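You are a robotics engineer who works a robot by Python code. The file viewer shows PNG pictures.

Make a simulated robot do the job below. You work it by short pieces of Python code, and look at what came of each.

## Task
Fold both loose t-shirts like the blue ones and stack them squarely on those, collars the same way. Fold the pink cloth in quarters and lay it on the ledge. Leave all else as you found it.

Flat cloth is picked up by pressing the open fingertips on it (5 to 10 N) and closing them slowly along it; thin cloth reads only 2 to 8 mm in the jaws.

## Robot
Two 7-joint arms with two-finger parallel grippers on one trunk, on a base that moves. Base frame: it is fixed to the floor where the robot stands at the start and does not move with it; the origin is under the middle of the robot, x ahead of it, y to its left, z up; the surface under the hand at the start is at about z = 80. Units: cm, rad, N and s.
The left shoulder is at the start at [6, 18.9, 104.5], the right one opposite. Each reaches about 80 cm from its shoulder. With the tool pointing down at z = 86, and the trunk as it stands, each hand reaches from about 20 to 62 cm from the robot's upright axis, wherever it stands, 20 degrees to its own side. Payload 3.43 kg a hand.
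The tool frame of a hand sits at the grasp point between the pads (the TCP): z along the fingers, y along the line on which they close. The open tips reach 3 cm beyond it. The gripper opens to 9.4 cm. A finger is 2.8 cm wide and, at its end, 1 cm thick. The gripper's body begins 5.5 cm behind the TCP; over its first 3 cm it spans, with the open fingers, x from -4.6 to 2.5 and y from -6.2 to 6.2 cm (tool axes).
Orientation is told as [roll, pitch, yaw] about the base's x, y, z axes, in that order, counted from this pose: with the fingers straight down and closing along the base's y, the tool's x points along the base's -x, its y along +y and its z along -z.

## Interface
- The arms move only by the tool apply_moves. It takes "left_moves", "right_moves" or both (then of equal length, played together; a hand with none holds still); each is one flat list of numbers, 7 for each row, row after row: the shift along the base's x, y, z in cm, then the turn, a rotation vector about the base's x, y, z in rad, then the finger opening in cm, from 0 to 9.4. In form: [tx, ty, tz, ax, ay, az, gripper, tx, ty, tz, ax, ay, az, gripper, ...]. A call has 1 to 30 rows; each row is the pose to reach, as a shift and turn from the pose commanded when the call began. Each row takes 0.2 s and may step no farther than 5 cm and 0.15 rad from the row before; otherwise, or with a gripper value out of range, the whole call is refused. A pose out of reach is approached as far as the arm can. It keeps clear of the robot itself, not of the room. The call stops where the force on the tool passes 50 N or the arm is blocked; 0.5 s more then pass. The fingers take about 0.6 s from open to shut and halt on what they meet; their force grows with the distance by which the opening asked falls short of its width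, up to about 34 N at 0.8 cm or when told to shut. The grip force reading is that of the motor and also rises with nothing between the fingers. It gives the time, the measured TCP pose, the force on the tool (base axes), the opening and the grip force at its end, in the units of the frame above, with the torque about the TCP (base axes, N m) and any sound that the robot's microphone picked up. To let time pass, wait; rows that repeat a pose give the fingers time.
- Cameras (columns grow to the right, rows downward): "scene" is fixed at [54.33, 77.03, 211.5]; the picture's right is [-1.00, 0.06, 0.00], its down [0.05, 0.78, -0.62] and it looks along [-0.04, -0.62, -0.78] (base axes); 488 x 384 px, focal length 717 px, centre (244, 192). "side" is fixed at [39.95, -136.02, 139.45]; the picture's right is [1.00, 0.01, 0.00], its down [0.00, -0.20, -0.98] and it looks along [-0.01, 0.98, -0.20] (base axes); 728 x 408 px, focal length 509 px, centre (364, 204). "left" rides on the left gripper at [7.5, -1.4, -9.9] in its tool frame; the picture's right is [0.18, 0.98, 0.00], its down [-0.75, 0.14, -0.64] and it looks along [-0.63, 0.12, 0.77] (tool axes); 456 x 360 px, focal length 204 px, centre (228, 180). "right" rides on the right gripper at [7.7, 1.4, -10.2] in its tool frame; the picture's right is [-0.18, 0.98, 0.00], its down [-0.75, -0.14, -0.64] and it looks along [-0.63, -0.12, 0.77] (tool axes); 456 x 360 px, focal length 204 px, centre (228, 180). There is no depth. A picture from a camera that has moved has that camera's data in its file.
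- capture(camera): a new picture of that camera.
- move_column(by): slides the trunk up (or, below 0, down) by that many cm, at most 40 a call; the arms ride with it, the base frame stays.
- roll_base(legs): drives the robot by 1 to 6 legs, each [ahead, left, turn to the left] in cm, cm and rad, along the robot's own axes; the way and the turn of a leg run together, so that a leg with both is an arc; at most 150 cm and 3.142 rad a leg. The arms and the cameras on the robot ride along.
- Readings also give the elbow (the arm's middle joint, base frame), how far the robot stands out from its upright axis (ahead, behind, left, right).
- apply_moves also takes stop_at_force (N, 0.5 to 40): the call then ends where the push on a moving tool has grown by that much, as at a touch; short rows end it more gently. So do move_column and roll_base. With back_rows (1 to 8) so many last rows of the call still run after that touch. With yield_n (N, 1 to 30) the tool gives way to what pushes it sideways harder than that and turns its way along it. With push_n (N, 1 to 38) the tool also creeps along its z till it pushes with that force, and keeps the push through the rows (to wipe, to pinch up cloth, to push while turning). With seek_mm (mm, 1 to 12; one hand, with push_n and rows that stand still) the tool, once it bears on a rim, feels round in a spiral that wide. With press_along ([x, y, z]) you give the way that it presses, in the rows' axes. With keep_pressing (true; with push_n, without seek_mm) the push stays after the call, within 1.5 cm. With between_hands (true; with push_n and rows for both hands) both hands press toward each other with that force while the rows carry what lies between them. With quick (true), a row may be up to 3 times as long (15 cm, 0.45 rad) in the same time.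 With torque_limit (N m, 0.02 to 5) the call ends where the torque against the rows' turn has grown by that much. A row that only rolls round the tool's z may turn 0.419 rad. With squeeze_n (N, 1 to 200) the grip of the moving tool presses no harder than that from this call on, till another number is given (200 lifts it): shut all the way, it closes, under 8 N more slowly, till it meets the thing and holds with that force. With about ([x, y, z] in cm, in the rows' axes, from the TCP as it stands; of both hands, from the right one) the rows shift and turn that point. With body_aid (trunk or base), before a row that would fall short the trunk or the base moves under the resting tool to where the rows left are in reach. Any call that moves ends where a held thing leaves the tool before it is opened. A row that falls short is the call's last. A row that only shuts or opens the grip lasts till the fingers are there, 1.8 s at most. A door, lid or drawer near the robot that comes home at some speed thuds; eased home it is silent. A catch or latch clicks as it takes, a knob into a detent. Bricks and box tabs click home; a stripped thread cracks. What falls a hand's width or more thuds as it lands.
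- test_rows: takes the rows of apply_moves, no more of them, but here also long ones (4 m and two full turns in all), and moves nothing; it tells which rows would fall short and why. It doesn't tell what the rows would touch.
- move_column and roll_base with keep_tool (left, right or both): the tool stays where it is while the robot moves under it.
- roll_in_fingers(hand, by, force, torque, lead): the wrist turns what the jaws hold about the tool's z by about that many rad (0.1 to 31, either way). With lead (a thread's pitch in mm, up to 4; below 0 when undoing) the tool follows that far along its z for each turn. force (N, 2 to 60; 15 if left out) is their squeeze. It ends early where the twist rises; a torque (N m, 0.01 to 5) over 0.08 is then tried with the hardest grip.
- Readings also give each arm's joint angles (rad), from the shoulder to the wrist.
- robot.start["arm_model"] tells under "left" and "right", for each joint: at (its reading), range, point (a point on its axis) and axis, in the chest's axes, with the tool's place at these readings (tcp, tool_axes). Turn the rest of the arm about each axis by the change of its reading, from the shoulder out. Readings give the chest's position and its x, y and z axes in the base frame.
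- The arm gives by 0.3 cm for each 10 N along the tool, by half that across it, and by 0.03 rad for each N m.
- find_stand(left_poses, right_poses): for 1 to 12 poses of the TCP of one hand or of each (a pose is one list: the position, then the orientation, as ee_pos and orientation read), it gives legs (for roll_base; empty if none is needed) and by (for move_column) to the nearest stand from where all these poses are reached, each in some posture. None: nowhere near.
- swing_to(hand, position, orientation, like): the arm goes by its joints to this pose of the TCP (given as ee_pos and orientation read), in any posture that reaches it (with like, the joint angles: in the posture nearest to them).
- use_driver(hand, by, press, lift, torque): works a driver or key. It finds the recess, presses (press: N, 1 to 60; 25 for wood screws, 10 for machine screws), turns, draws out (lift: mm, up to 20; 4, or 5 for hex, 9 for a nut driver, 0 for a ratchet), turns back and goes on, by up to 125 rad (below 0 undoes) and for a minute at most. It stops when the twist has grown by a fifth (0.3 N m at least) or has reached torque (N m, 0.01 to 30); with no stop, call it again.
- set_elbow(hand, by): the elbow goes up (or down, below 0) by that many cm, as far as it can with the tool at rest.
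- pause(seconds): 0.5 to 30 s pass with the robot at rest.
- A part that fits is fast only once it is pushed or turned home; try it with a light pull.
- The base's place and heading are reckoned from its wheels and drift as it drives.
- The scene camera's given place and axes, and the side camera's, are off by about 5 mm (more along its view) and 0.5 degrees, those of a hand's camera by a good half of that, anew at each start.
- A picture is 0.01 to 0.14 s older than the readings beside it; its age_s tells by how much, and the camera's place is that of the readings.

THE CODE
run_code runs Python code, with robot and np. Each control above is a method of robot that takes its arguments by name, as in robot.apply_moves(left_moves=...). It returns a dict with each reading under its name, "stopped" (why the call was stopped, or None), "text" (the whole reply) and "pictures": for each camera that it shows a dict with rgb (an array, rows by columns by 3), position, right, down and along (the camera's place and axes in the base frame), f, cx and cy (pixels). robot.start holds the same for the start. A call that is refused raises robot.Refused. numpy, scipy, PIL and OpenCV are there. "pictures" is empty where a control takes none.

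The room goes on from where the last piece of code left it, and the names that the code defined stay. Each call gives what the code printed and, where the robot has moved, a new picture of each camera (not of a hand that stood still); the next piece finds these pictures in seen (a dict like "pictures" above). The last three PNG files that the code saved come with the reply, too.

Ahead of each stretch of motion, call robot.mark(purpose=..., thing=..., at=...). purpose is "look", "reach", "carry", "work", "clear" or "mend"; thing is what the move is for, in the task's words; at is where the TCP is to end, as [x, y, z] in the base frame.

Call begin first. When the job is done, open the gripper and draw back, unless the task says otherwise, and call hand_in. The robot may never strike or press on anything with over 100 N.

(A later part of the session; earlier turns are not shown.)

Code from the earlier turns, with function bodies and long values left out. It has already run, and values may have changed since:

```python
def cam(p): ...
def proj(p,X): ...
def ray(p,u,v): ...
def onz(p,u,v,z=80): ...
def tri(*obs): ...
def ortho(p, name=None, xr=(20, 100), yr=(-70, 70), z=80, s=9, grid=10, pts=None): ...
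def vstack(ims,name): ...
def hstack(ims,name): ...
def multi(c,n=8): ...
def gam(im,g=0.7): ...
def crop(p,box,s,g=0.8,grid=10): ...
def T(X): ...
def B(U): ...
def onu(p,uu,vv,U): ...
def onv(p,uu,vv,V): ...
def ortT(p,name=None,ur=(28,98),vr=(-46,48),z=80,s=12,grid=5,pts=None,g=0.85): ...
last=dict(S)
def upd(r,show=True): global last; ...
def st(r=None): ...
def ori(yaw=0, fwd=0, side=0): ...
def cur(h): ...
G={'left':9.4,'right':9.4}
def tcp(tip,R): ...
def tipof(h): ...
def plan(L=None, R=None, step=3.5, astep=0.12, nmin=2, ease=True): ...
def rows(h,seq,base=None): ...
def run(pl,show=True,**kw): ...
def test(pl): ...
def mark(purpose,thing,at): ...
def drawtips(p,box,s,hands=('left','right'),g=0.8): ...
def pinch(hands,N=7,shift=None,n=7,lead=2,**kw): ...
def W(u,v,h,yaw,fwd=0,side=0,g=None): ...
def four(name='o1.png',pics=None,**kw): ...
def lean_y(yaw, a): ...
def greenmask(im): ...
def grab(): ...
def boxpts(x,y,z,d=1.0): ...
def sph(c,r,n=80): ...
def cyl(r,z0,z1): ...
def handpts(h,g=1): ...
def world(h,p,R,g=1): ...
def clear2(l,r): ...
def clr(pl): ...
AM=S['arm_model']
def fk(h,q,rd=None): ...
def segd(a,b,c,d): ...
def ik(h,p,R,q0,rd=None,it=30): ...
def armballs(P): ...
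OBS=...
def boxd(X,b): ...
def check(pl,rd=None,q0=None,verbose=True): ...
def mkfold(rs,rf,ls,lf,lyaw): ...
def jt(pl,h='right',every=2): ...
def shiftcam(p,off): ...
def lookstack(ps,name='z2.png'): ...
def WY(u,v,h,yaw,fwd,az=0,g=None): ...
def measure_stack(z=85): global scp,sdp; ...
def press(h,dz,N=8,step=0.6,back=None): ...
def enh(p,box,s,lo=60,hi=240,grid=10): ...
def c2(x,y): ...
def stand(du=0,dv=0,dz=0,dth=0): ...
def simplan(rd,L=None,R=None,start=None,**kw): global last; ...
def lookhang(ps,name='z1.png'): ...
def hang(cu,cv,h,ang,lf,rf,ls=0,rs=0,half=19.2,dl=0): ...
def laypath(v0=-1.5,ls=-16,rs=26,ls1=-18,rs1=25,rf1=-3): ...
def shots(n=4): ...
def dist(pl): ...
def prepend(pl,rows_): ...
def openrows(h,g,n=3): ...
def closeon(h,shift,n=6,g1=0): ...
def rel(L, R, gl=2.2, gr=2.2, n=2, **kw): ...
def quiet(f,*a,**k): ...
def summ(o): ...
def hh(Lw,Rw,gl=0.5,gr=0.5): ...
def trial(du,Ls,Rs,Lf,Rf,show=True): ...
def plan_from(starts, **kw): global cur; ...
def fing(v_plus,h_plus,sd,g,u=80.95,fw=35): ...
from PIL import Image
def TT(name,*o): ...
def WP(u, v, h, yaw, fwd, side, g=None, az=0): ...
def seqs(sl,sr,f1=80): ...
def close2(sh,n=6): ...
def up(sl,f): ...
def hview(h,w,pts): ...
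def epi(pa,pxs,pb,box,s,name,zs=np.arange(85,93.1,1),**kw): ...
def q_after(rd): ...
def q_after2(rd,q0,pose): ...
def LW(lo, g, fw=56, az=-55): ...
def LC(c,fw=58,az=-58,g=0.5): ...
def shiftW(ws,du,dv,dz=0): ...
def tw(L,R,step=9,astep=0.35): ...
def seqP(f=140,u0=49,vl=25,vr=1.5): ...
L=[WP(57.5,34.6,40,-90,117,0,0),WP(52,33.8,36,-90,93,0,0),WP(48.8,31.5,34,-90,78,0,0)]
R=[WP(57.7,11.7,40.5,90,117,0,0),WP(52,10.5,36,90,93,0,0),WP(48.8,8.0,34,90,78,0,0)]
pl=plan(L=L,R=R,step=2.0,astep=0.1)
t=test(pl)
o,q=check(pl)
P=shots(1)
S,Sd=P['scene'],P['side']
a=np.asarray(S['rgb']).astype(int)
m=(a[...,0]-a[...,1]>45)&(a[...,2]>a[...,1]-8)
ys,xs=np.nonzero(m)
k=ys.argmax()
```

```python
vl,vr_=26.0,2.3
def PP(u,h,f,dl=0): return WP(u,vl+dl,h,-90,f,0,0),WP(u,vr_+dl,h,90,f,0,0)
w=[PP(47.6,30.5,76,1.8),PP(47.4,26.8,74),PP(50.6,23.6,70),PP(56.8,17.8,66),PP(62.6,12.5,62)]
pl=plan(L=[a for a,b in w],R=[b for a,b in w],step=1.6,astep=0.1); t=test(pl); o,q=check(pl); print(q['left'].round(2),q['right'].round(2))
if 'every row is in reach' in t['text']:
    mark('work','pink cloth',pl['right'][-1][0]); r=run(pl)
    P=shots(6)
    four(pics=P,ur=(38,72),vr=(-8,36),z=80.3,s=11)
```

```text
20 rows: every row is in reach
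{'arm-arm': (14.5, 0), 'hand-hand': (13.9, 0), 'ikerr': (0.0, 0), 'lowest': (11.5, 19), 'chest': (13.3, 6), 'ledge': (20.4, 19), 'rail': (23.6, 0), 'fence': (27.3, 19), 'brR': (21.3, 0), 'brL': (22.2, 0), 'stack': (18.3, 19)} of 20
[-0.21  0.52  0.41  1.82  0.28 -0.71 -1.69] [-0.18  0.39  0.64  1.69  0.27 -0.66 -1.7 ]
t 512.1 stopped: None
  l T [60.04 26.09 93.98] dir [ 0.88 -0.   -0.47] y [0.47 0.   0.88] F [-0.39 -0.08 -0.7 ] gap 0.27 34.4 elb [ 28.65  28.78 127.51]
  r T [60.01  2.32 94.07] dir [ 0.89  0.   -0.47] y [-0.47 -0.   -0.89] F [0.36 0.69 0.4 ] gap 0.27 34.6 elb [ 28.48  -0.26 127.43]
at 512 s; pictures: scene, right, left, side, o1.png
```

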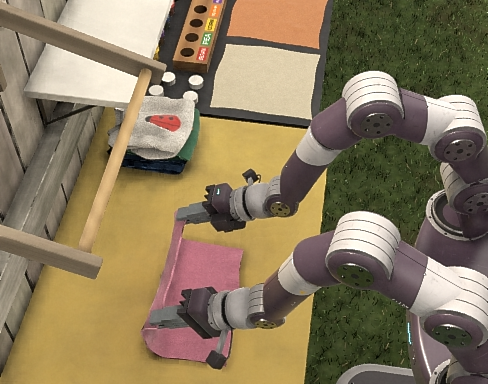

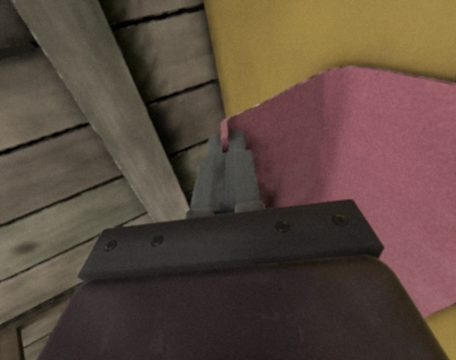

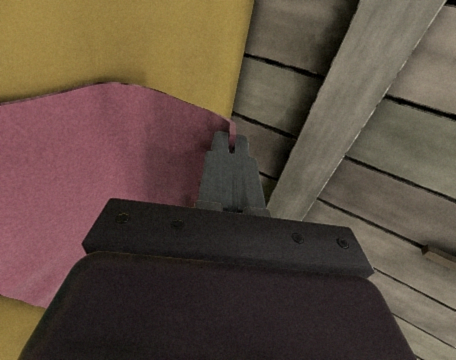

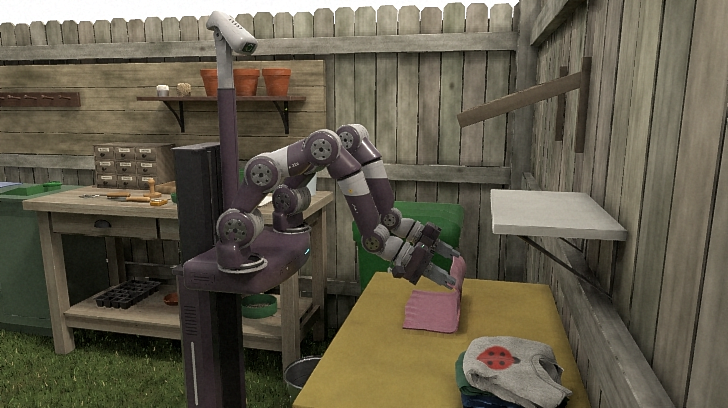

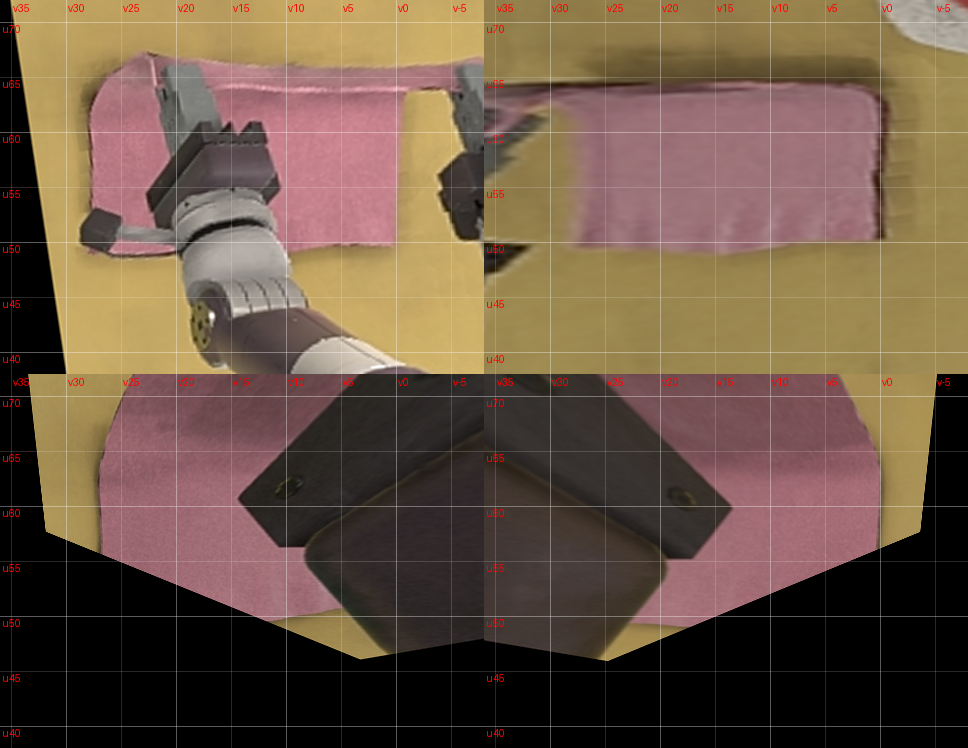

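```python
w=[PP(60.0,11.2,60,0.05),PP(56.0,7.6,57,0.15),PP(53.2,3.8,55,0.25),PP(52.1,1.7,55,0.3)]
pl=plan(L=[a for a,b in w],R=[b for a,b in w],step=1.5,astep=0.1); t=test(pl); o,q=check(pl)
if 'every row is in reach' in t['text']:
    mark('work','pink cloth',pl['right'][-1][0]); r=run(pl)
    P=shots(6)
    four(pics=P,ur=(42,70),vr=(-6,34),z=80.6,s=13)
    hstack([enh(P['left'],(100,40,360,220),3,lo=5,hi=200,grid=20),enh(P['right'],(100,40,360,220),3,lo=5,hi=200,grid=20)],'o2.png')
```

```text
12 rows: every row is in reach
{'arm-arm': (13.4, 11), 'hand-hand': (14.1, 3), 'ikerr': (0.0, 9), 'lowest': (0.8, 11), 'chest': (12.4, 11), 'ledge': (20.9, 0), 'rail': (26.9, 0), 'fence': (27.9, 0), 'brR': (24.8, 0), 'brL': (26.7, 0), 'stack': (18.7, 0)} of 12
t 515.2 stopped: None
  l T [49.62 26.33 83.55] dir [ 0.82 -0.   -0.57] y [ 0.57 -0.    0.82] F [ 0.08  0.12 -1.  ] gap 0.27 34.4 elb [ 30.33  27.   122.62]
  r T [49.58  2.67 83.52] dir [ 0.82  0.   -0.58] y [-0.58 -0.   -0.82] F [0.34 0.79 0.4 ] gap 0.27 33.9 elb [ 30.04   1.92 122.5 ]
at 515 s; pictures: scene, right, left, side, o1.png, o2.png
```

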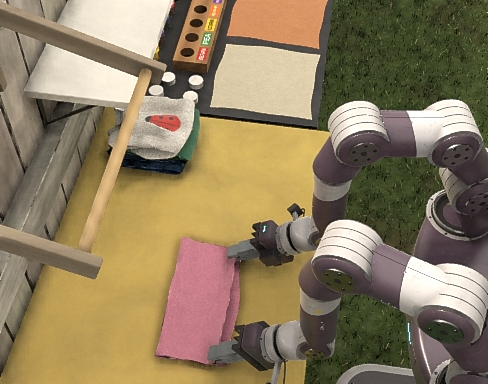

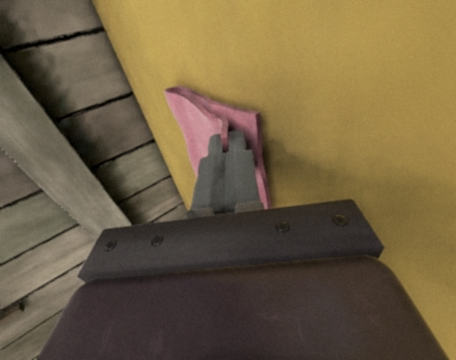

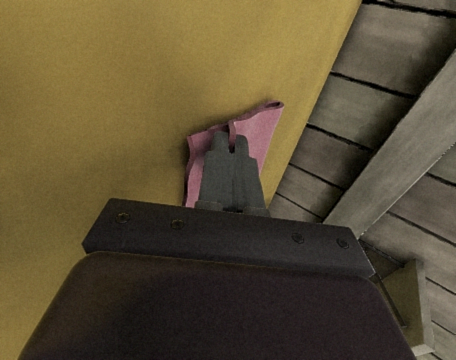

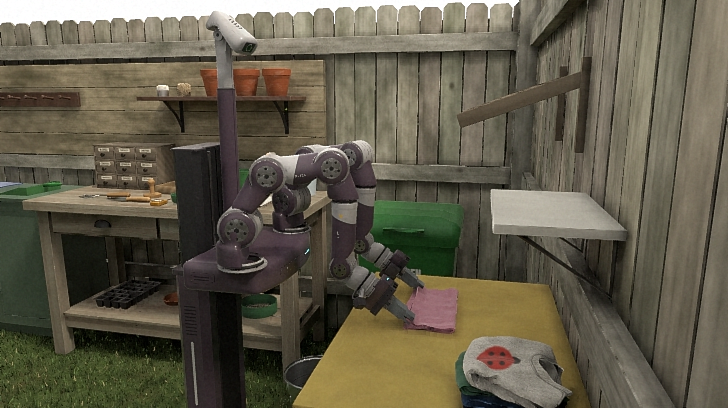

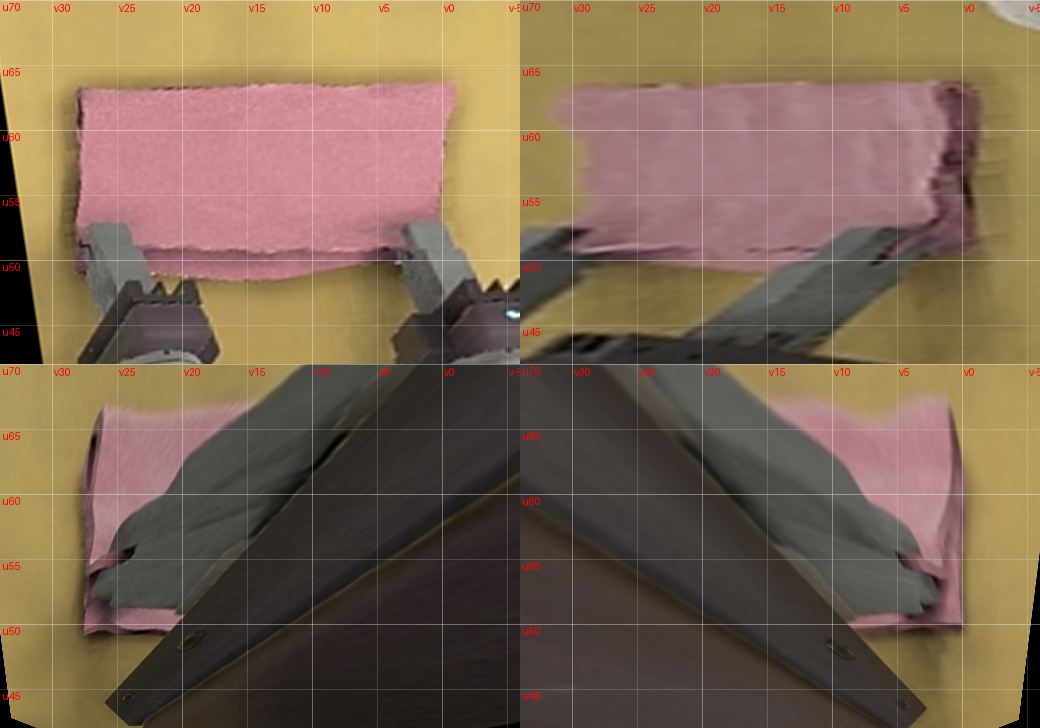

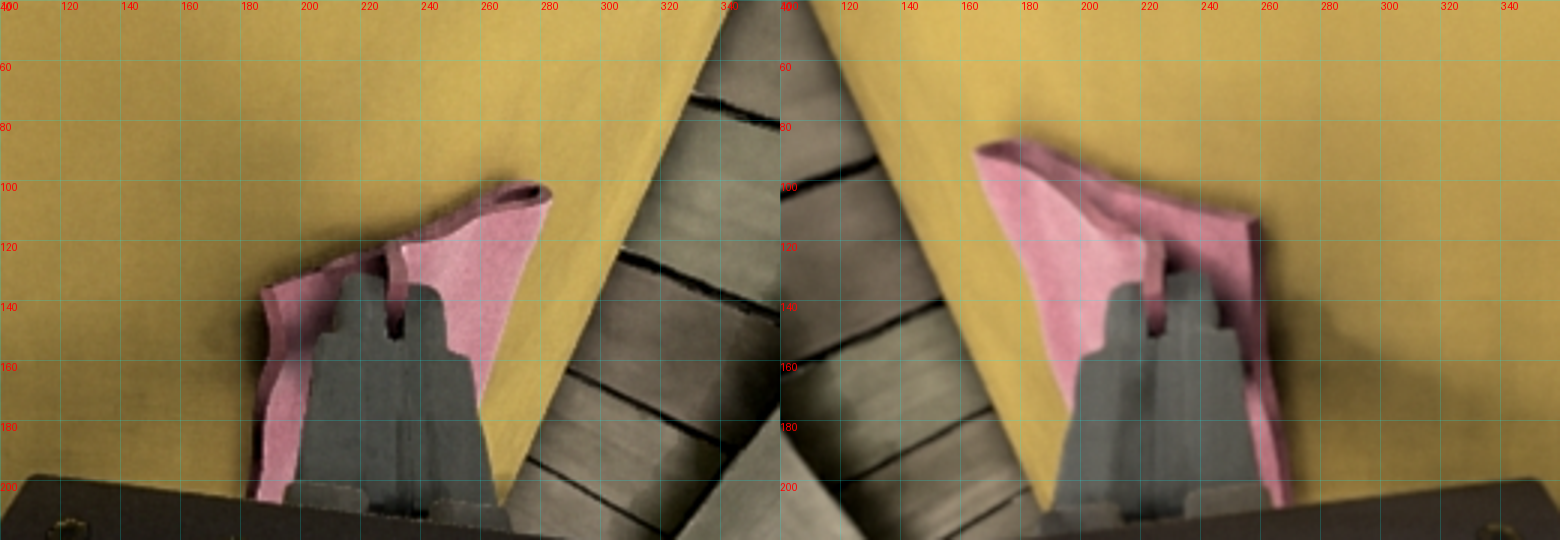

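```python
def solve(h,w,rd,seeds):
    best=None
    for s in seeds:
        q,e=ik(h,w[0],w[1],s,rd,it=80); rg=np.array(AM[h]['range']); m=min((q-rg[:,0]).min(),(rg[:,1]-q).min())
        if e<0.1 and (best is None or m>best[1]): best=(q,m)
    return best
def fold2(far,yf,sd=0):
    near='right' if far=='left' else 'left'; yf0,yf1=yf
    F=[W(61.9,2,5,yf0,-3,0,3.4),W(61.9,2,.5,yf0,-3,0,3.4),W(61.9,5,8,yf0,-3,0,.5),W(61.9,13,13,(yf0+yf1)/2,-3,-3,.5),W(61.9,22,8,yf1,-3,-8,.5),W(61.9,25.5,2,yf1,-3,-12,.5),W(61.9,28.5,2,yf1,-3,-12,2.4)]
    N=[W(52,2,5,0,20,0,3.4),W(52,2,1,0,20,0,3.4),W(52,5,8.5,0,20,0,.5),W(52,13,13.5,0,20,-3,.5),W(52,22,8.5,0,20,-8,.5),W(52,25.5,2.5,0,20,-12,.5),W(52,28.5,2.5,0,20,-12,2.4)]
    return {far:F,near:N}
c=T(np.array(last['chest position']))
for bu,bv in [(14.5,5),(14.5,9),(17,9),(12,9)]:
    rd=stand(bu-c[0],bv-c[1])
    for far,yf in [('left',(180,180)),('left',(175,170)),('left',(-175,-168)),('right',(180,180))]:
        Wp=fold2(far,yf)
        for j7 in (2.7,-2.7):
            q0={}
            for h in Wp:
                b=solve(h,Wp[h][0],rd,[[0,0.5,0.2,1.6,0,0.7,j7 if h==far else 0]])
                if b is not None: q0[h]=b[0]
            if len(q0)<2: continue
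            o,q=quiet(simplan,rd,Wp['left'],Wp['right'],start=q0)
            print(bu,bv,far,yf,j7,'err',round(max(o['ikerr']),1),'aa',round(min(o['arm-arm']),1),'hh',round(min(o['hand-hand']),1),'ch',round(min(o['chest']),1),q0[far].round(1),q[far].round(1))
```

```text
14.5 5 left (180, 180) -2.7 err 6.0 aa -4.1 hh 4.1 ch 7.8 [-0.5  0.8  0.2  1.4  0.   0.9 -2.7] [ 0.1  0.9 -0.2  1.9 -0.1  0.6 -3. ]
14.5 5 left (175, 170) -2.7 err 7.3 aa -4.6 hh 4.0 ch 7.8 [-0.5  0.8  0.2  1.4  0.   0.9 -2.8] [ 0.   0.9 -0.3  2.1 -0.3  0.4 -3. ]
14.5 5 left (-175, -168) -2.7 err 3.7 aa -3.2 hh 3.8 ch 7.8 [-0.5  0.8  0.2  1.4  0.   0.9 -2.6] [ 0.1  0.3  1.3  0.7  0.1  1.  -3. ]
14.5 5 right (180, 180) -2.7 err 6.0 aa 2.8 hh 4.1 ch 7.8 [-0.4  0.7  0.2  1.5  0.   0.8 -2.8] [-0.8  1.2 -0.   1.  -0.1  1.  -2.3]
14.5 9 left (180, 180) -2.7 err 5.2 aa -3.5 hh 4.1 ch 7.8 [-0.5  0.8  0.1  1.3  0.   0.9 -2.6] [-0.   0.2  1.4  0.6  0.   1.  -3. ]
14.5 9 left (175, 170) -2.7 err 6.6 aa -3.2 hh 4.0 ch 7.8 [-0.5  0.8  0.1  1.3  0.   0.9 -2.7] [-0.   0.9 -0.3  2.1 -0.2  0.4 -3. ]
14.5 9 left (-175, -168) -2.7 err 2.6 aa -2.3 hh 3.8 ch 7.8 [-0.5  0.8  0.1  1.3  0.   0.9 -2.5] [ 0.1  0.2  1.3  0.7  0.1  1.  -3. ]
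14.5 9 right (180, 180) -2.7 err 4.6 aa 3.1 hh 4.1 ch 7.8 [-0.3  0.7  0.2  1.6  0.   0.8 -2.9] [-0.8  1.2 -0.1  1.1 -0.1  1.  -2.3]
17 9 left (180, 180) -2.7 err 5.2 aa -4.5 hh 4.1 ch 5.3 [-0.6  0.8  0.2  1.4  0.   0.9 -2.6] [-0.   0.   1.6  0.6  0.   1.  -3. ]
17 9 left (175, 170) -2.7 err 6.4 aa -4.6 hh 4.0 ch 5.3 [-0.6  0.8  0.2  1.4  0.   0.9 -2.7] [-0.   0.9 -0.3  2.2 -0.2  0.4 -3. ]
17 9 left (-175, -168) -2.7 err 2.6 aa -3.3 hh 3.8 ch 5.3 [-0.6  0.8  0.2  1.4  0.   0.9 -2.5] [ 0.1  0.1  1.5  0.7  0.1  1.  -3. ]
17 9 right (180, 180) -2.7 err 3.9 aa 3.9 hh 4.1 ch 5.3 [-0.3  0.6  0.3  1.6  0.   0.7 -2.9] [-0.8  1.2 -0.1  1.2 -0.1  1.  -2.3]
12 9 right (180, 180) -2.7 err 5.4 aa 2.4 hh 4.1 ch 10.3 [-0.3  0.7  0.2  1.4  0.   0.8 -2.9] [-0.8  1.2 -0.1  1.1 -0.1  1.  -2.3]
at 515 s; pictures: none, as the robot has not moved
```

```python
def fold2(far,yf,ff,fn,sd,yn=0):
    near='right' if far=='left' else 'left'; yf0,yf1=yf
    uf=61.9+1.2*np.sin(np.radians(ff))*0.5; un=51.3+1.4*np.sin(np.radians(fn))
    F=[W(uf,2,5,yf0,ff,0,3.4),W(uf,2,.8,yf0,ff,0,3.4),W(uf,5,8,yf0,ff,0,.5),W(uf,13,13,(yf0+yf1)/2,ff,sd/3,.5),W(uf,22,8,yf1,ff,sd*.7,.5),W(uf,25.5,2,yf1,ff,sd,.5),W(uf,28.5,2,yf1,ff,sd,2.4)]
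    N=[W(un,2,5,yn,fn,0,3.4),W(un,2,1,yn,fn,0,3.4),W(un,5,8.5,yn,fn,0,.5),W(un,13,13.5,yn,fn,sd/3,.5),W(un,22,8.5,yn,fn,sd*.7,.5),W(un,25.5,2.5,yn,fn,sd,.5),W(un,28.5,2.5,yn,fn,sd,2.4)]
    return {far:F,near:N}
for bu,bv,dz in [(14.5,9.5,0),(17.5,9.5,0),(17.5,9.5,4),(9.5,15,4)]:
    rd=stand(bu-c[0],bv-c[1],dz)
    for far,yf,ff,fn,sd in [('right',(190,190),12,30,0),('right',(190,190),18,34,0),('right',(190,190),12,30,-8),('left',(0,0),-5,38,-8),('left',(-165,-160),0,22,-8)]:
        Wp=fold2(far,yf,ff,fn,sd); q0={}
        for h in Wp:
            b=solve(h,Wp[h][0],rd,[[0,0.5,0.1,1.6,0,0.7,(-2.7 if abs(yf[0])>90 else 0) if h==far else 0]])
            if b is not None: q0[h]=b[0]
        if len(q0)<2: print('none',far); continue
        o,q=quiet(simplan,rd,Wp['left'],Wp['right'],start=q0)
        print(bu,bv,dz,far,yf,ff,fn,sd,'err',round(max(o['ikerr']),1),'aa',round(min(o['arm-arm']),1),'hh',round(min(o['hand-hand']),1),'ch',round(min(o['chest']),1),q['left'].round(1),q['right'].round(1))
```

```text
14.5 9.5 0 right (190, 190) 12 30 0 err 1.7 aa 4.7 hh 2.9 ch 6.1 [-0.1 -0.3  1.3  2.  -2.9  0.3  3. ] [-0.8  1.   0.1  1.1 -0.2  0.8 -2.4]
14.5 9.5 0 right (190, 190) 18 34 0 err 1.5 aa 3.9 hh 2.2 ch 5.4 [-0.1 -0.3  1.3  2.  -2.9  0.4  3. ] [-0.8  1.   0.1  1.2 -0.4  0.7 -2.2]
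14.5 9.5 0 right (190, 190) 12 30 -8 err 3.7 aa 2.5 hh 2.8 ch 6.1 [-0.1 -0.3  1.3  1.9 -2.9  0.2  3. ] [-0.8  1.3 -0.2  1.1 -0.3  1.  -2.3]
14.5 9.5 0 left (0, 0) -5 38 -8 err 0.4 aa -3.8 hh 3.9 ch 3.9 [ 0.1  0.9 -0.1  1.8  0.2  0.7 -0.2] [-1.2  0.8  0.3  1.4 -1.1  0.8  2.1]
14.5 9.5 0 left (-165, -160) 0 22 -8 err 0.0 aa -0.2 hh 3.8 ch 7.2 [ 0.1  0.2  1.2  0.9  0.2  0.8 -3. ] [-1.1  0.7  0.6  1.2 -0.6  0.8  1.5]
17.5 9.5 0 right (190, 190) 12 30 0 err 1.4 aa 4.3 hh 2.9 ch 3.1 [-0.1 -0.3  1.2  2.1 -2.9  0.4  3. ] [-0.8  0.9  0.1  1.3 -0.2  0.7 -2.3]
17.5 9.5 0 right (190, 190) 18 34 0 err 1.5 aa 3.3 hh 2.2 ch 2.7 [-0.1 -0.3  1.2  2.1 -2.9  0.5  3. ] [-0.9  0.9  0.2  1.3 -0.4  0.6 -2.1]
17.5 9.5 0 right (190, 190) 12 30 -8 err 3.8 aa 2.3 hh 2.8 ch 3.1 [-0.1 -0.3  1.2  2.1 -2.9  0.3  3. ] [-0.9  1.1  0.1  1.1 -0.3  0.9 -2.2]
17.5 9.5 0 left (0, 0) -5 38 -8 err 0.0 aa -3.3 hh 3.9 ch 1.3 [ 0.1  0.6  0.3  1.7  0.2  0.6 -0.3] [-1.2  0.8  0.2  1.6  2.  -0.8 -1. ]
17.5 9.5 0 left (-165, -160) 0 22 -8 err 0.0 aa -2.3 hh 3.8 ch 4.2 [ 0.1  0.   1.4  0.9  0.2  0.8 -3. ] [-1.1  0.8  0.2  1.5 -0.7  0.7  1.6]
17.5 9.5 4 right (190, 190) 12 30 0 err 1.5 aa 3.6 hh 2.9 ch 3.2 [-0.1 -0.3  1.5  1.9 -2.9  0.4  3. ] [-0.8  1.   0.1  1.2 -0.3  0.6 -2.3]
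17.5 9.5 4 right (190, 190) 18 34 0 err 1.6 aa 2.7 hh 2.2 ch 1.9 [-0.1 -0.3  1.5  1.9 -2.9  0.5  3. ] [-0.9  0.9  0.3  1.2 -0.5  0.6 -2.1]
17.5 9.5 4 right (190, 190) 12 30 -8 err 4.0 aa 1.7 hh 2.8 ch 3.2 [-0.1 -0.3  1.4  1.9 -2.9  0.4  3. ] [-0.9  1.1  0.1  1.1 -0.3  0.9 -2.2]
17.5 9.5 4 left (0, 0) -5 38 -8 err 0.0 aa -2.6 hh 3.9 ch 0.6 [ 0.1  0.7  0.3  1.7  0.2  0.6 -0.3] [-1.2  0.9  0.3  1.5  2.  -0.7 -0.9]
17.5 9.5 4 left (-165, -160) 0 22 -8 err 0.0 aa -3.3 hh 3.8 ch 4.3 [ 0.1  0.1  1.6  0.6  0.2  0.9 -3. ] [-1.1  0.9  0.2  1.5 -0.7  0.7  1.7]
none right
9.5 15 4 right (190, 190) 18 34 0 err 0.0 aa 4.0 hh 2.2 ch 9.8 [-0.2 -0.3  1.7  1.4 -2.6  0.3  2.8] [-0.7  1.   0.2  1.2 -0.4  0.6 -2.3]
none right
none left
none left
at 515 s; pictures: none, as the robot has not moved
```

```python
import inspect
st(); print(OBS); print(G)
P=shots(4)
four(pics=P,ur=(40,72),vr=(-6,34),z=80.4,s=14)
hstack([Image.fromarray(np.asarray(P['scene']['rgb']).astype(np.uint8)).resize((976,768)),Image.fromarray(np.asarray(P['side']['rgb']).astype(np.uint8)).resize((1092,612))],'o2.png')
```

```text
t 515.2 stopped: None
  l T [49.62 26.33 83.55] dir [ 0.82 -0.   -0.57] y [ 0.57 -0.    0.82] F [ 0.08  0.12 -1.  ] gap 0.27 34.4 elb [ 30.33  27.   122.62]
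  r T [49.58  2.67 83.52] dir [ 0.82  0.   -0.58] y [-0.58 -0.   -0.82] F [0.34 0.79 0.4 ] gap 0.27 33.9 elb [ 30.04   1.92 122.5 ]
{'ledge': ((70, -39, 116.8), (92, -3.5, 119)), 'rail': ((63.3, 3, 133.5), (67, 42, 137.5)), 'fence': ((90.5, -200, 0), (200, 200, 200)), 'brR': ((61.5, 2.5, 132), (92, 6, 152)), 'brL': ((61.5, 38.5, 132), (92, 42.5, 152)), 'stack': ((65, -38, 80), (87, -18, 92))}
{'left': 0.0, 'right': 0.0}
at 515 s; pictures: o1.png
```

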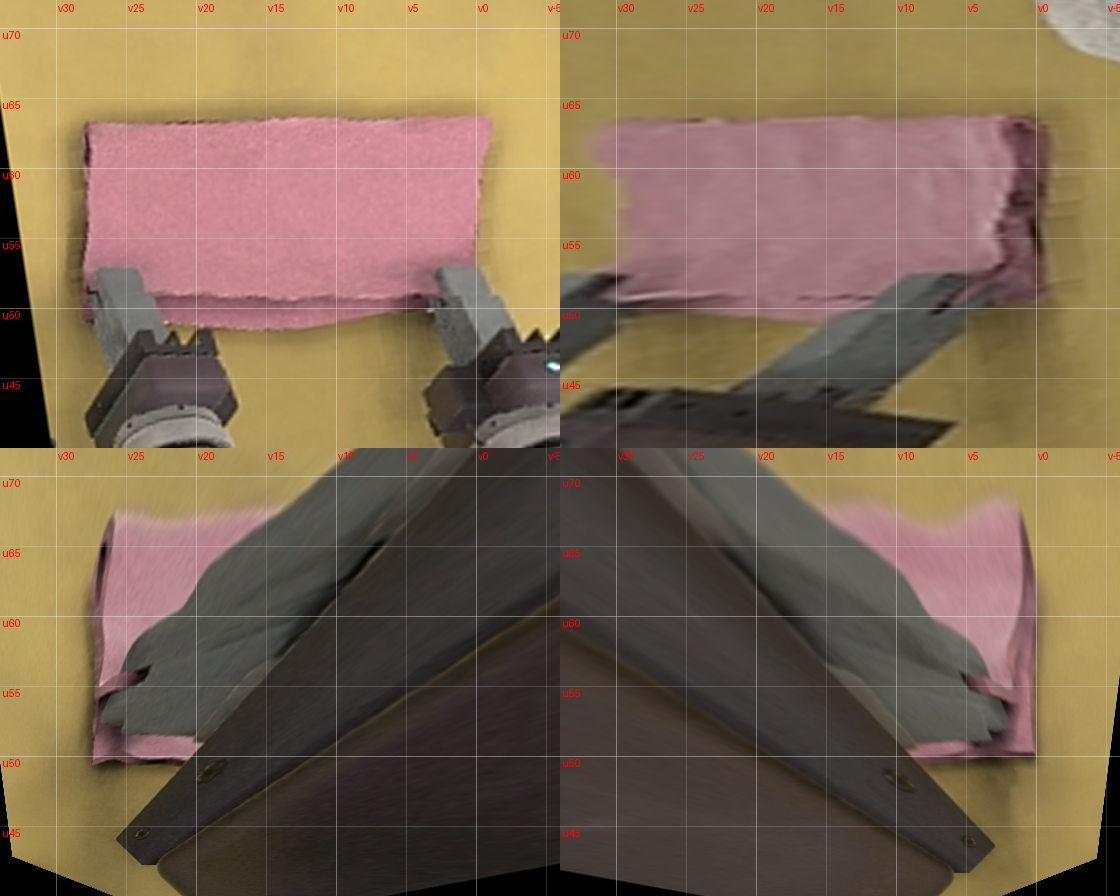

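```python
hstack([enh(P['scene'],(0,0,488,384),1.6,0,255,50)],'o1.png')
hstack([enh(P['side'],(300,200,728,408),2.4,0,255,50)],'o2.png')
hstack([enh(P['left'],(0,0,456,360),1.4,0,255,50),enh(P['right'],(0,0,456,360),1.4,0,255,50)],'o3.png')
```

```text
at 515 s; pictures: o1.png, o2.png, o3.png
```

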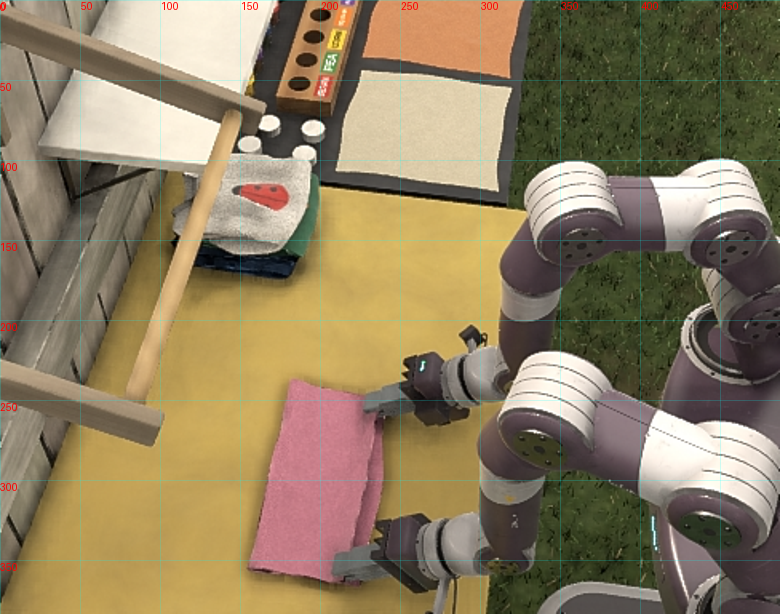

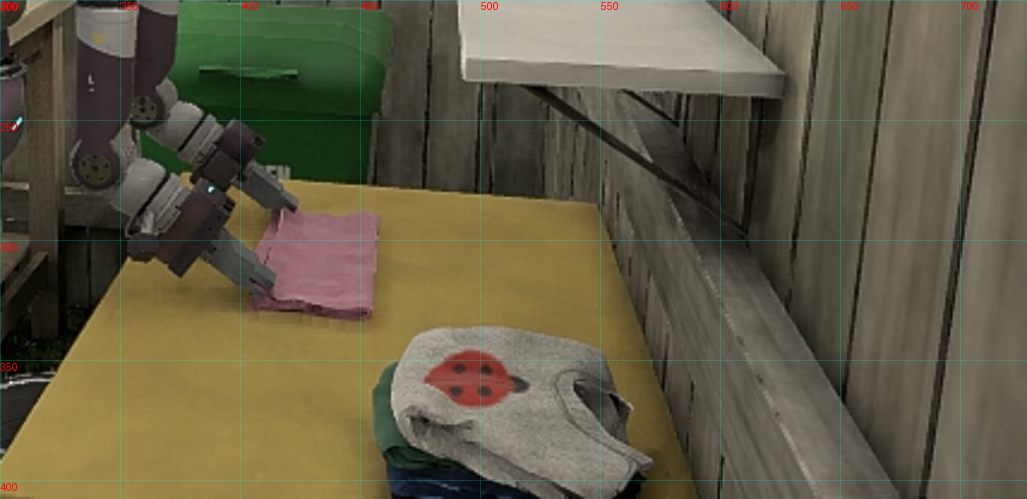

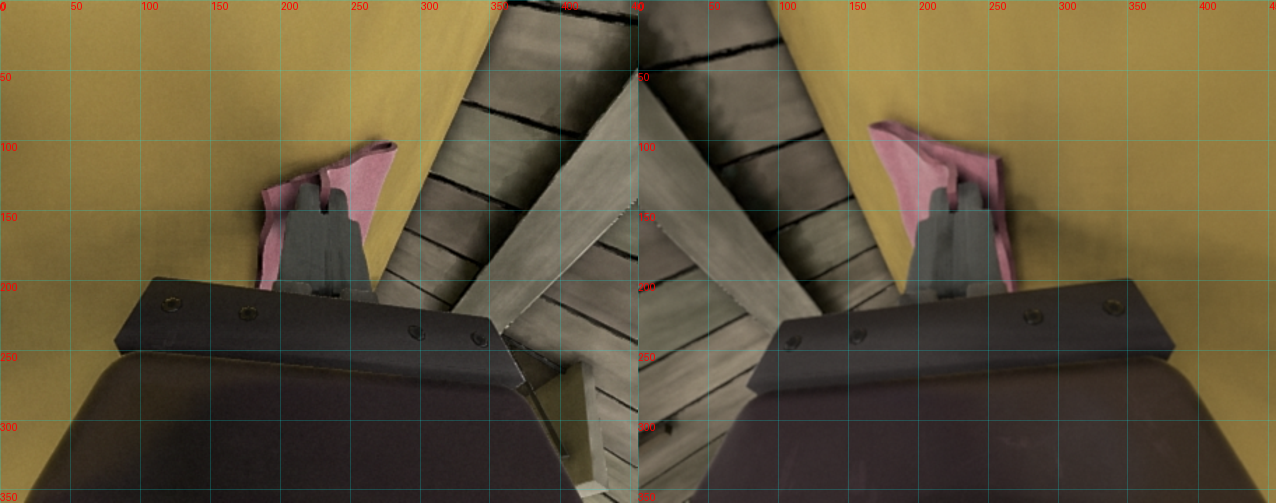

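```python
print(np.round(last['left_joint angles'],2),np.round(last['right_joint angles'],2),T(last['chest position']))
print(fk('left',last['left_joint angles'])[0].round(1))
def track(h,ws,q0,rd):
    pl=plan_from({h:ws[0]},**{('L' if h=='left' else 'R'):ws[1:]},step=3.5,astep=0.12)
    q=q0; Q=[]; E=[]
    for p,R,g in pl[h]:
        q,e=ik(h,p,R,q,rd); Q.append(q); E.append(e)
    Q=np.array(Q); rg=np.array(AM[h]['range']); m=min((Q-rg[:,0]).min(),(rg[:,1]-Q).min())
    return Q,max(E),m
qL=np.array(last['left_joint angles']); qR=np.array(last['right_joint angles'])
for (bu,bv,dz) in [(9,14.5,0),(9,14.5,8),(9,10,4),(14.5,9.5,0),(14.5,9.5,8)]:
    rd=stand(bu-0.67,bv-14.5,dz)
    for fn in (25,33):
        ws=fold2('right',(185,185),12,fn,-10)
        sl=qL.copy(); sl[6]=0
        sr=qR.copy(); sr[6]=-2.7
        ql,e1=ik('left',ws['left'][0][0],ws['left'][0][1],sl,rd,it=100); qr,e2=ik('right',ws['right'][0][0],ws['right'][0][1],sr,rd,it=100)
        QL,el,ml=track('left',ws['left'],ql,rd); QR,er,mr=track('right',ws['right'],qr,rd)
        print((bu,bv,dz,fn),'L',ql.round(1),QL[-1].round(1),round(el,1),round(ml,2),'R',qr.round(1),QR[-1].round(1),round(er,1),round(mr,2))
        pl=plan_from({h:ws[h][0] for h in ws},L=ws['left'][1:],R=ws['right'][1:])
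        check(pl,rd,q0={'left':ql,'right':qr})
```

```text
[-0.27  0.56  0.65  1.96  0.25 -1.   -1.56] [-0.26  0.53  0.71  1.93  0.26 -0.99 -1.56] [  0.83  14.45 106.92]
[[  6.6  33.3  97. ]
 [  6.6  33.3 107. ]
 [ 14.9  31.1 120.4]
 [ 30.4  27.  122.6]
 [ 33.4  26.1 113.8]
 [ 32.8  26.3  95.4]
 [ 38.5  26.3  91.4]
 [ 49.6  26.3  83.7]]
(9, 14.5, 0, 25) L [-0.9  0.8 -0.1  1.9  2.2 -0.4 -1.4] [-0.  -0.3  1.4  1.5  1.4  0.2 -1.3] 0.0 0.05 R [-0.1  0.8 -0.1  1.8 -0.1  0.4 -3. ] [-0.7  1.3 -0.2  1.1 -0.3  1.  -2.3] 0.5 0.0
{'arm-arm': (1.1, 1), 'hand-hand': (2.2, 12), 'ikerr': (0.5, 13), 'lowest': (1.2, 1), 'chest': (12.1, 0), 'ledge': (11.9, 3), 'rail': (12.9, 6), 'fence': (21.0, 0), 'brR': (11.2, 5), 'brL': (20.8, 9), 'stack': (15.4, 0)} of 14
(9, 14.5, 0, 33) L [-0.9  0.7  0.   1.9  1.7 -0.5 -0.9] [-0.  -0.1  1.2  1.8 -0.4 -0.4  0.5] 0.0 0.14 R [-0.1  0.8 -0.1  1.8 -0.1  0.4 -3. ] [-0.7  1.3 -0.2  1.1 -0.3  1.  -2.3] 0.5 0.0
{'arm-arm': (0.9, 1), 'hand-hand': (3.4, 12), 'ikerr': (0.5, 13), 'lowest': (1.1, 1), 'chest': (10.9, 1), 'ledge': (11.9, 3), 'rail': (12.9, 6), 'fence': (21.0, 0), 'brR': (11.2, 5), 'brL': (20.8, 9), 'stack': (15.4, 0)} of 14
(9, 14.5, 8, 25) L [-0.9  1.  -0.   1.8  1.8 -0.3 -1. ] [-0.   0.2  1.3  1.5 -0.5 -0.3  0.6] 0.0 0.26 R [-0.1  0.8  0.2  1.6 -0.1  0.3 -3. ] [-0.7  1.4 -0.1  0.8 -0.3  0.9 -2.3] 0.0 0.02
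{'arm-arm': (0.3, 1), 'hand-hand': (2.2, 12), 'ikerr': (0.0, 6), 'lowest': (1.2, 1), 'chest': (12.1, 4), 'ledge': (11.9, 3), 'rail': (11.4, 6), 'fence': (21.0, 0), 'brR': (9.4, 5), 'brL': (20.4, 9), 'stack': (15.4, 0)} of 14
(9, 14.5, 8, 33) L [-0.9  0.9  0.2  1.7  1.4 -0.4 -0.6] [-0.   0.5  0.9  1.9 -0.2 -0.7  0.3] 0.0 0.5 R [-0.1  0.8  0.2  1.6 -0.1  0.3 -3. ] [-0.7  1.4 -0.1  0.8 -0.3  0.9 -2.3] 0.0 0.02
{'arm-arm': (0.3, 1), 'hand-hand': (3.4, 12), 'ikerr': (0.0, 7), 'lowest': (1.1, 1), 'chest': (10.5, 0), 'ledge': (11.9, 3), 'rail': (11.4, 6), 'fence': (21.0, 0), 'brR': (9.4, 5), 'brL': (18.4, 13), 'stack': (15.4, 0)} of 14
(9, 10, 4, 25) L [-0.8  0.8 -0.   2.   1.7 -0.3 -1. ] [ 0.1 -0.3  1.7  1.3  1.3  0.2 -1.4] 0.0 0.0 R [-0.3  0.9 -0.1  1.8 -0.2  0.4 -2.8] [-0.8  1.4 -0.1  0.9 -0.3  1.  -2.3] 1.7 0.0
{'arm-arm': (0.2, 1), 'hand-hand': (2.2, 12), 'ikerr': (1.7, 13), 'lowest': (1.2, 1), 'chest': (12.1, 2), 'ledge': (11.9, 3), 'rail': (12.4, 6), 'fence': (21.0, 0), 'brR': (10.5, 5), 'brL': (20.8, 9), 'stack': (15.4, 0)} of 14
(9, 10, 4, 33) L [-0.8  0.7  0.2  1.9  1.3 -0.4 -0.5] [ 0.1  0.3  0.9  1.9 -0.5 -0.6  0.3] 0.0 0.37 R [-0.3  0.9 -0.1  1.8 -0.2  0.4 -2.8] [-0.8  1.4 -0.1  0.9 -0.3  1.  -2.3] 1.7 0.0
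{'arm-arm': (0.5, 1), 'hand-hand': (3.4, 12), 'ikerr': (1.7, 13), 'lowest': (1.1, 1), 'chest': (10.5, 1), 'ledge': (11.9, 3), 'rail': (12.4, 6), 'fence': (21.0, 0), 'brR': (10.5, 5), 'brL': (20.8, 9), 'stack': (15.4, 0)} of 14
(14.5, 9.5, 0, 25) L [-0.9  0.6 -0.   2.2  1.7 -0.3 -0.9] [ 0.2 -0.2  1.2  1.9  2.1  0.3 -2.3] 0.0 0.0 R [-0.3  0.7 -0.2  2.1 -0.2  0.3 -2.7] [-0.8  1.2 -0.2  1.1 -0.3  1.  -2.2] 0.7 0.0
{'arm-arm': (0.8, 1), 'hand-hand': (2.2, 12), 'ikerr': (0.7, 13), 'lowest': (1.2, 1), 'chest': (6.6, 0), 'ledge': (11.9, 3), 'rail': (12.1, 6), 'fence': (21.0, 0), 'brR': (10.1, 5), 'brL': (20.8, 9), 'stack': (15.4, 0)} of 14
(14.5, 9.5, 0, 33) L [-1.   0.5  0.2  2.1  1.4 -0.5 -0.5] [ 0.2 -0.1  1.1  2.1 -0.6 -0.5  0.4] 0.0 0.0 R [-0.3  0.7 -0.2  2.1 -0.2  0.3 -2.7] [-0.8  1.2 -0.2  1.1 -0.3  1.  -2.2] 0.7 0.0
{'arm-arm': (0.8, 1), 'hand-hand': (3.4, 12), 'ikerr': (0.7, 13), 'lowest': (1.1, 1), 'chest': (5.6, 0), 'ledge': (11.9, 3), 'rail': (12.1, 6), 'fence': (21.0, 0), 'brR': (10.1, 5), 'brL': (20.8, 9), 'stack': (15.4, 0)} of 14
(14.5, 9.5, 8, 25) L [-0.9  0.7  0.3  2.   1.3 -0.4 -0.4] [ 0.2  0.3  1.   1.9 -0.5 -0.5  0.3] 0.0 0.32 R [-0.3  0.9 -0.1  2.  -0.5  0.1 -2.4] [-0.9  1.5 -0.3  1.  -0.3  0.9 -2.2] 0.0 0.01
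{'arm-arm': (-0.7, 1), 'hand-hand': (2.2, 12), 'ikerr': (0.0, 2), 'lowest': (1.2, 1), 'chest': (6.7, 4), 'ledge': (11.6, 0), 'rail': (9.7, 3), 'fence': (21.0, 0), 'brR': (7.4, 3), 'brL': (15.8, 13), 'stack': (15.4, 0)} of 14
(14.5, 9.5, 8, 33) L [-1.   0.7  0.4  1.9  1.1 -0.5 -0.2] [ 0.2  0.4  1.   2.  -0.4 -0.8  0.1] 0.0 0.29 R [-0.3  0.9 -0.1  2.  -0.5  0.1 -2.4] [-0.9  1.5 -0.3  1.  -0.3  0.9 -2.2] 0.0 0.01
{'arm-arm': (-1.0, 1), 'hand-hand': (3.4, 12), 'ikerr': (0.0, 2), 'lowest': (1.1, 1), 'chest': (5.0, 0), 'ledge': (11.6, 0), 'rail': (9.7, 3), 'fence': (21.0, 0), 'brR': (7.4, 3), 'brL': (13.9, 13), 'stack': (15.4, 0)} of 14
at 515 s; pictures: none, as the robot has not moved
```

```python
c0=T(last['chest position'])
def standat(bu,bv,dz=0,dth=0): return stand(bu-c0[0],bv-c0[1],dz,np.radians(dth))
def f2(ff,fn,azn,azf,sd=-10,yf=180):
    uf=61.9+0.6*np.sin(np.radians(ff)); un=51.3+1.4*np.sin(np.radians(fn))
    F=[WP(uf,2,5,yf,ff,6,3.4,azf),WP(uf,2,.8,yf,ff,6,3.4,azf),WP(uf,5,8,yf,ff,4,.5,azf*.8),WP(uf,13,13,yf,ff,0,.5,azf*.5),WP(uf,22,8,yf,ff,sd*.7,.5,azf*.2),WP(uf,25.5,2,yf,ff,sd,.5,0),WP(uf,28.5,2,yf,ff,sd,2.4,0)]
    N=[WP(un,2,5,0,fn,0,3.4,azn),WP(un,2,1,0,fn,0,3.4,azn),WP(un,5,8.5,0,fn,0,.5,azn*.8),WP(un,13,13.5,0,fn,sd/3,.5,azn*.5),WP(un,22,8.5,0,fn,sd*.7,.5,azn*.2),WP(un,25.5,2.5,0,fn,sd,.5,0),WP(un,28.5,2.5,0,fn,sd,2.4,0)]
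    return {'right':F,'left':N}
rng=np.random.default_rng(0)
def postures(h,w,rd,base,n=14):
    out=[]
    for k in range(n):
        s=np.array(base)+rng.normal(0,[.5,.3,.7,.2,.6,.3,.5])
        q,e=ik(h,w[0],w[1],np.clip(s,np.array(AM[h]['range'])[:,0],np.array(AM[h]['range'])[:,1]),rd,it=60)
        if e<.1: out.append(q)
    return out
import time; t0=time.time()
res=[]
for (bu,bv,dz,dth) in [(14,9,4,0),(12,3,4,20),(10,-3,4,35),(14,0,4,30),(12,-6,4,45)]:
    rd=standat(bu,bv,dz,dth); ws=f2(10,30,-15,10)
    bl=[];br=[]
    for h,b,base in (('left',bl,[-.5,.7,.3,1.9,.5,-.5,0]),('right',br,[-.6,.9,-.3,1.9,-.2,.2,-2.4])):
        for q in postures(h,ws[h][0],rd,base,8):
            Q,e,m=track(h,ws[h],q,rd); b.append((q,e,m,fk(h,q,rd)[0][3],Q))
    print((bu,bv,dz,dth),round(time.time()-t0,1))
    for b in (bl,br):
        for q,e,m,el,Q in sorted(b,key=lambda x:-x[2])[:3]: print('   ',q.round(1),Q[-1].round(1),round(e,1),round(m,2),el.round(0))
    res.append((rd,ws,bl,br))
```

```text
(14, 9, 4, 0) 0.7
    [-0.8  0.5  0.4  2.   0.8 -0.4 -0.3] [ 0.2  0.2  0.9  2.  -0.5 -0.6  0.2] 0.0 0.24 [ 35.  11. 131.]
    [-0.8  0.5  0.4  2.1  0.8 -0.4 -0.2] [ 0.2  0.3  0.8  2.1 -0.5 -0.6  0.2] 0.0 0.23 [ 35.  11. 132.]
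    [-0.8  0.6  0.3  2.1  0.8 -0.4 -0.2] [ 0.2  0.3  0.8  2.2 -0.5 -0.7  0.2] 0.0 0.2 [ 35.  11. 132.]
    [-0.2  0.9 -0.2  2.  -2.8 -0.3 -0.3] [-0.7  1.2 -0.1  1.4 -2.9 -0.6  0.5] 8.9 0.0 [ 44.  -4. 131.]
    [-0.2  0.9 -0.3  2.1 -2.8 -0.3 -0.3] [-0.7  1.2 -0.1  1.4 -2.9 -0.6  0.5] 8.9 0.0 [ 44.  -4. 131.]
    [-0.2  0.9 -0.2  2.  -2.8 -0.3 -0.3] [-0.7  1.2 -0.1  1.4 -2.9 -0.6  0.5] 8.9 0.0 [ 44.  -4. 131.]
(12, 3, 4, 20) 1.3
    [-0.9  0.6  0.3  1.9  0.5 -0.3 -0.3] [-0.   0.6  0.5  2.  -0.8 -0.5  0.5] 0.0 0.44 [ 32.  10. 131.]
    [-0.9  0.6  0.3  2.   0.5 -0.3 -0.3] [-0.   0.6  0.4  2.  -0.8 -0.5  0.4] 0.0 0.4 [ 32.  10. 131.]
    [-0.9  0.6  0.4  1.9  0.6 -0.3 -0.3] [-0.   0.6  0.5  1.9 -0.8 -0.5  0.5] 0.0 0.39 [ 31.  11. 130.]
    [ 0.   0.8 -0.2  2.2 -2.7 -0.2 -0.3] [-0.4  1.1 -0.1  1.4 -2.9 -0.6  0.5] 8.9 0.0 [ 47.  -5. 132.]
    [ 0.   0.8 -0.2  2.2 -2.7 -0.2 -0.3] [-0.4  1.1 -0.1  1.4 -2.9 -0.6  0.5] 8.9 0.0 [ 47.  -5. 132.]
(10, -3, 4, 35) 2.2
    [-0.9  0.5  0.7  1.5  0.2 -0.1 -0.2] [-0.2  0.3  1.4  0.8  0.9  0.5 -1.3] 0.0 0.25 [ 26.   9. 128.]
    [-0.9  0.5  0.5  1.6  0.1 -0.1 -0.1] [-0.2  0.3  1.4  0.8  0.9  0.5 -1.3] 0.0 0.25 [ 27.   9. 129.]
    [-0.9  0.3  1.   1.3 -0.4  0.   0.4] [-0.2  1.  -0.2  1.9 -1.4 -0.4  1. ] 0.0 0.24 [ 24.  10. 127.]
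    [ 0.2  0.8 -0.2  2.2 -2.7 -0.1 -0.2] [-0.2  1.2 -0.1  1.3 -2.9 -0.6  0.6] 9.1 0.0 [ 48.  -6. 133.]
    [ 0.2  0.8 -0.2  2.2 -2.7 -0.1 -0.2] [-0.2  1.2 -0.1  1.3 -2.9 -0.6  0.6] 9.1 0.0 [ 48.  -6. 133.]
    [ 0.2  0.8 -0.2  2.2 -2.7 -0.1 -0.2] [-0.2  1.2 -0.1  1.3 -2.9 -0.6  0.6] 9.1 0.0 [ 48.  -6. 133.]
(14, 0, 4, 30) 3.3
    [-1.   0.5  0.5  1.8  0.4 -0.2 -0.2] [-0.1  0.7  0.2  2.  -1.  -0.4  0.6] 0.0 0.37 [ 30.  10. 130.]
    [-1.   0.5  0.5  1.9  0.3 -0.2 -0.2] [-0.1  0.7  0.2  2.  -1.  -0.4  0.6] 0.0 0.37 [ 31.  10. 130.]
    [-1.   0.7  0.2  2.   0.3 -0.3 -0.1] [-0.1  0.8  0.1  2.1 -1.  -0.5  0.5] 0.0 0.31 [ 32.   9. 131.]
    [ 0.1  0.8 -0.2  2.3 -2.1 -0.1 -0.9] [-0.3  1.1 -0.1  1.5 -2.9 -0.5  0.6] 8.6 0.0 [ 50.  -5. 134.]
    [ 0.1  0.8 -0.2  2.3 -2.1 -0.1 -0.9] [-0.3  1.1 -0.1  1.5 -2.9 -0.5  0.6] 8.6 0.0 [ 50.  -5. 134.]
    [ 0.1  0.8 -0.2  2.3 -2.  -0.1 -0.9] [-0.3  1.1 -0.1  1.5 -2.9 -0.5  0.6] 8.6 0.0 [ 50.  -5. 134.]
(12, -6, 4, 45) 4.3
    [-1.   0.3  1.   1.2  0.8  0.1 -0.9] [-0.3  0.5  1.   0.9  1.   0.5 -1.4] 0.0 0.46 [ 23.   8. 126.]
    [-1.   0.6  0.4  1.7 -0.4 -0.1  0.3] [-0.3  1.1 -0.2  1.8 -1.7 -0.4  1.2] 0.0 0.23 [ 27.   7. 129.]
    [-1.   0.6  0.4  1.7 -0.4 -0.1  0.3] [-0.3  1.1 -0.2  1.8 -1.7 -0.4  1.2] 0.0 0.23 [ 27.   7. 129.]
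    [ 0.3  0.8 -0.2  2.4 -2.  -0.1 -0.8] [-0.1  1.1 -0.1  1.4 -2.9 -0.6  0.7] 8.8 0.0 [ 50.  -5. 134.]
    [ 0.3  0.8 -0.2  2.3 -2.  -0.1 -0.8] [-0.1  1.1 -0.1  1.4 -2.9 -0.6  0.7] 8.8 0.0 [ 50.  -5. 134.]
    [ 0.3  0.8 -0.2  2.4 -2.  -0.1 -0.9] [-0.1  1.1 -0.1  1.4 -2.9 -0.6  0.7] 8.8 0.0 [ 50.  -5. 134.]
at 515 s; pictures: none, as the robot has not moved
```

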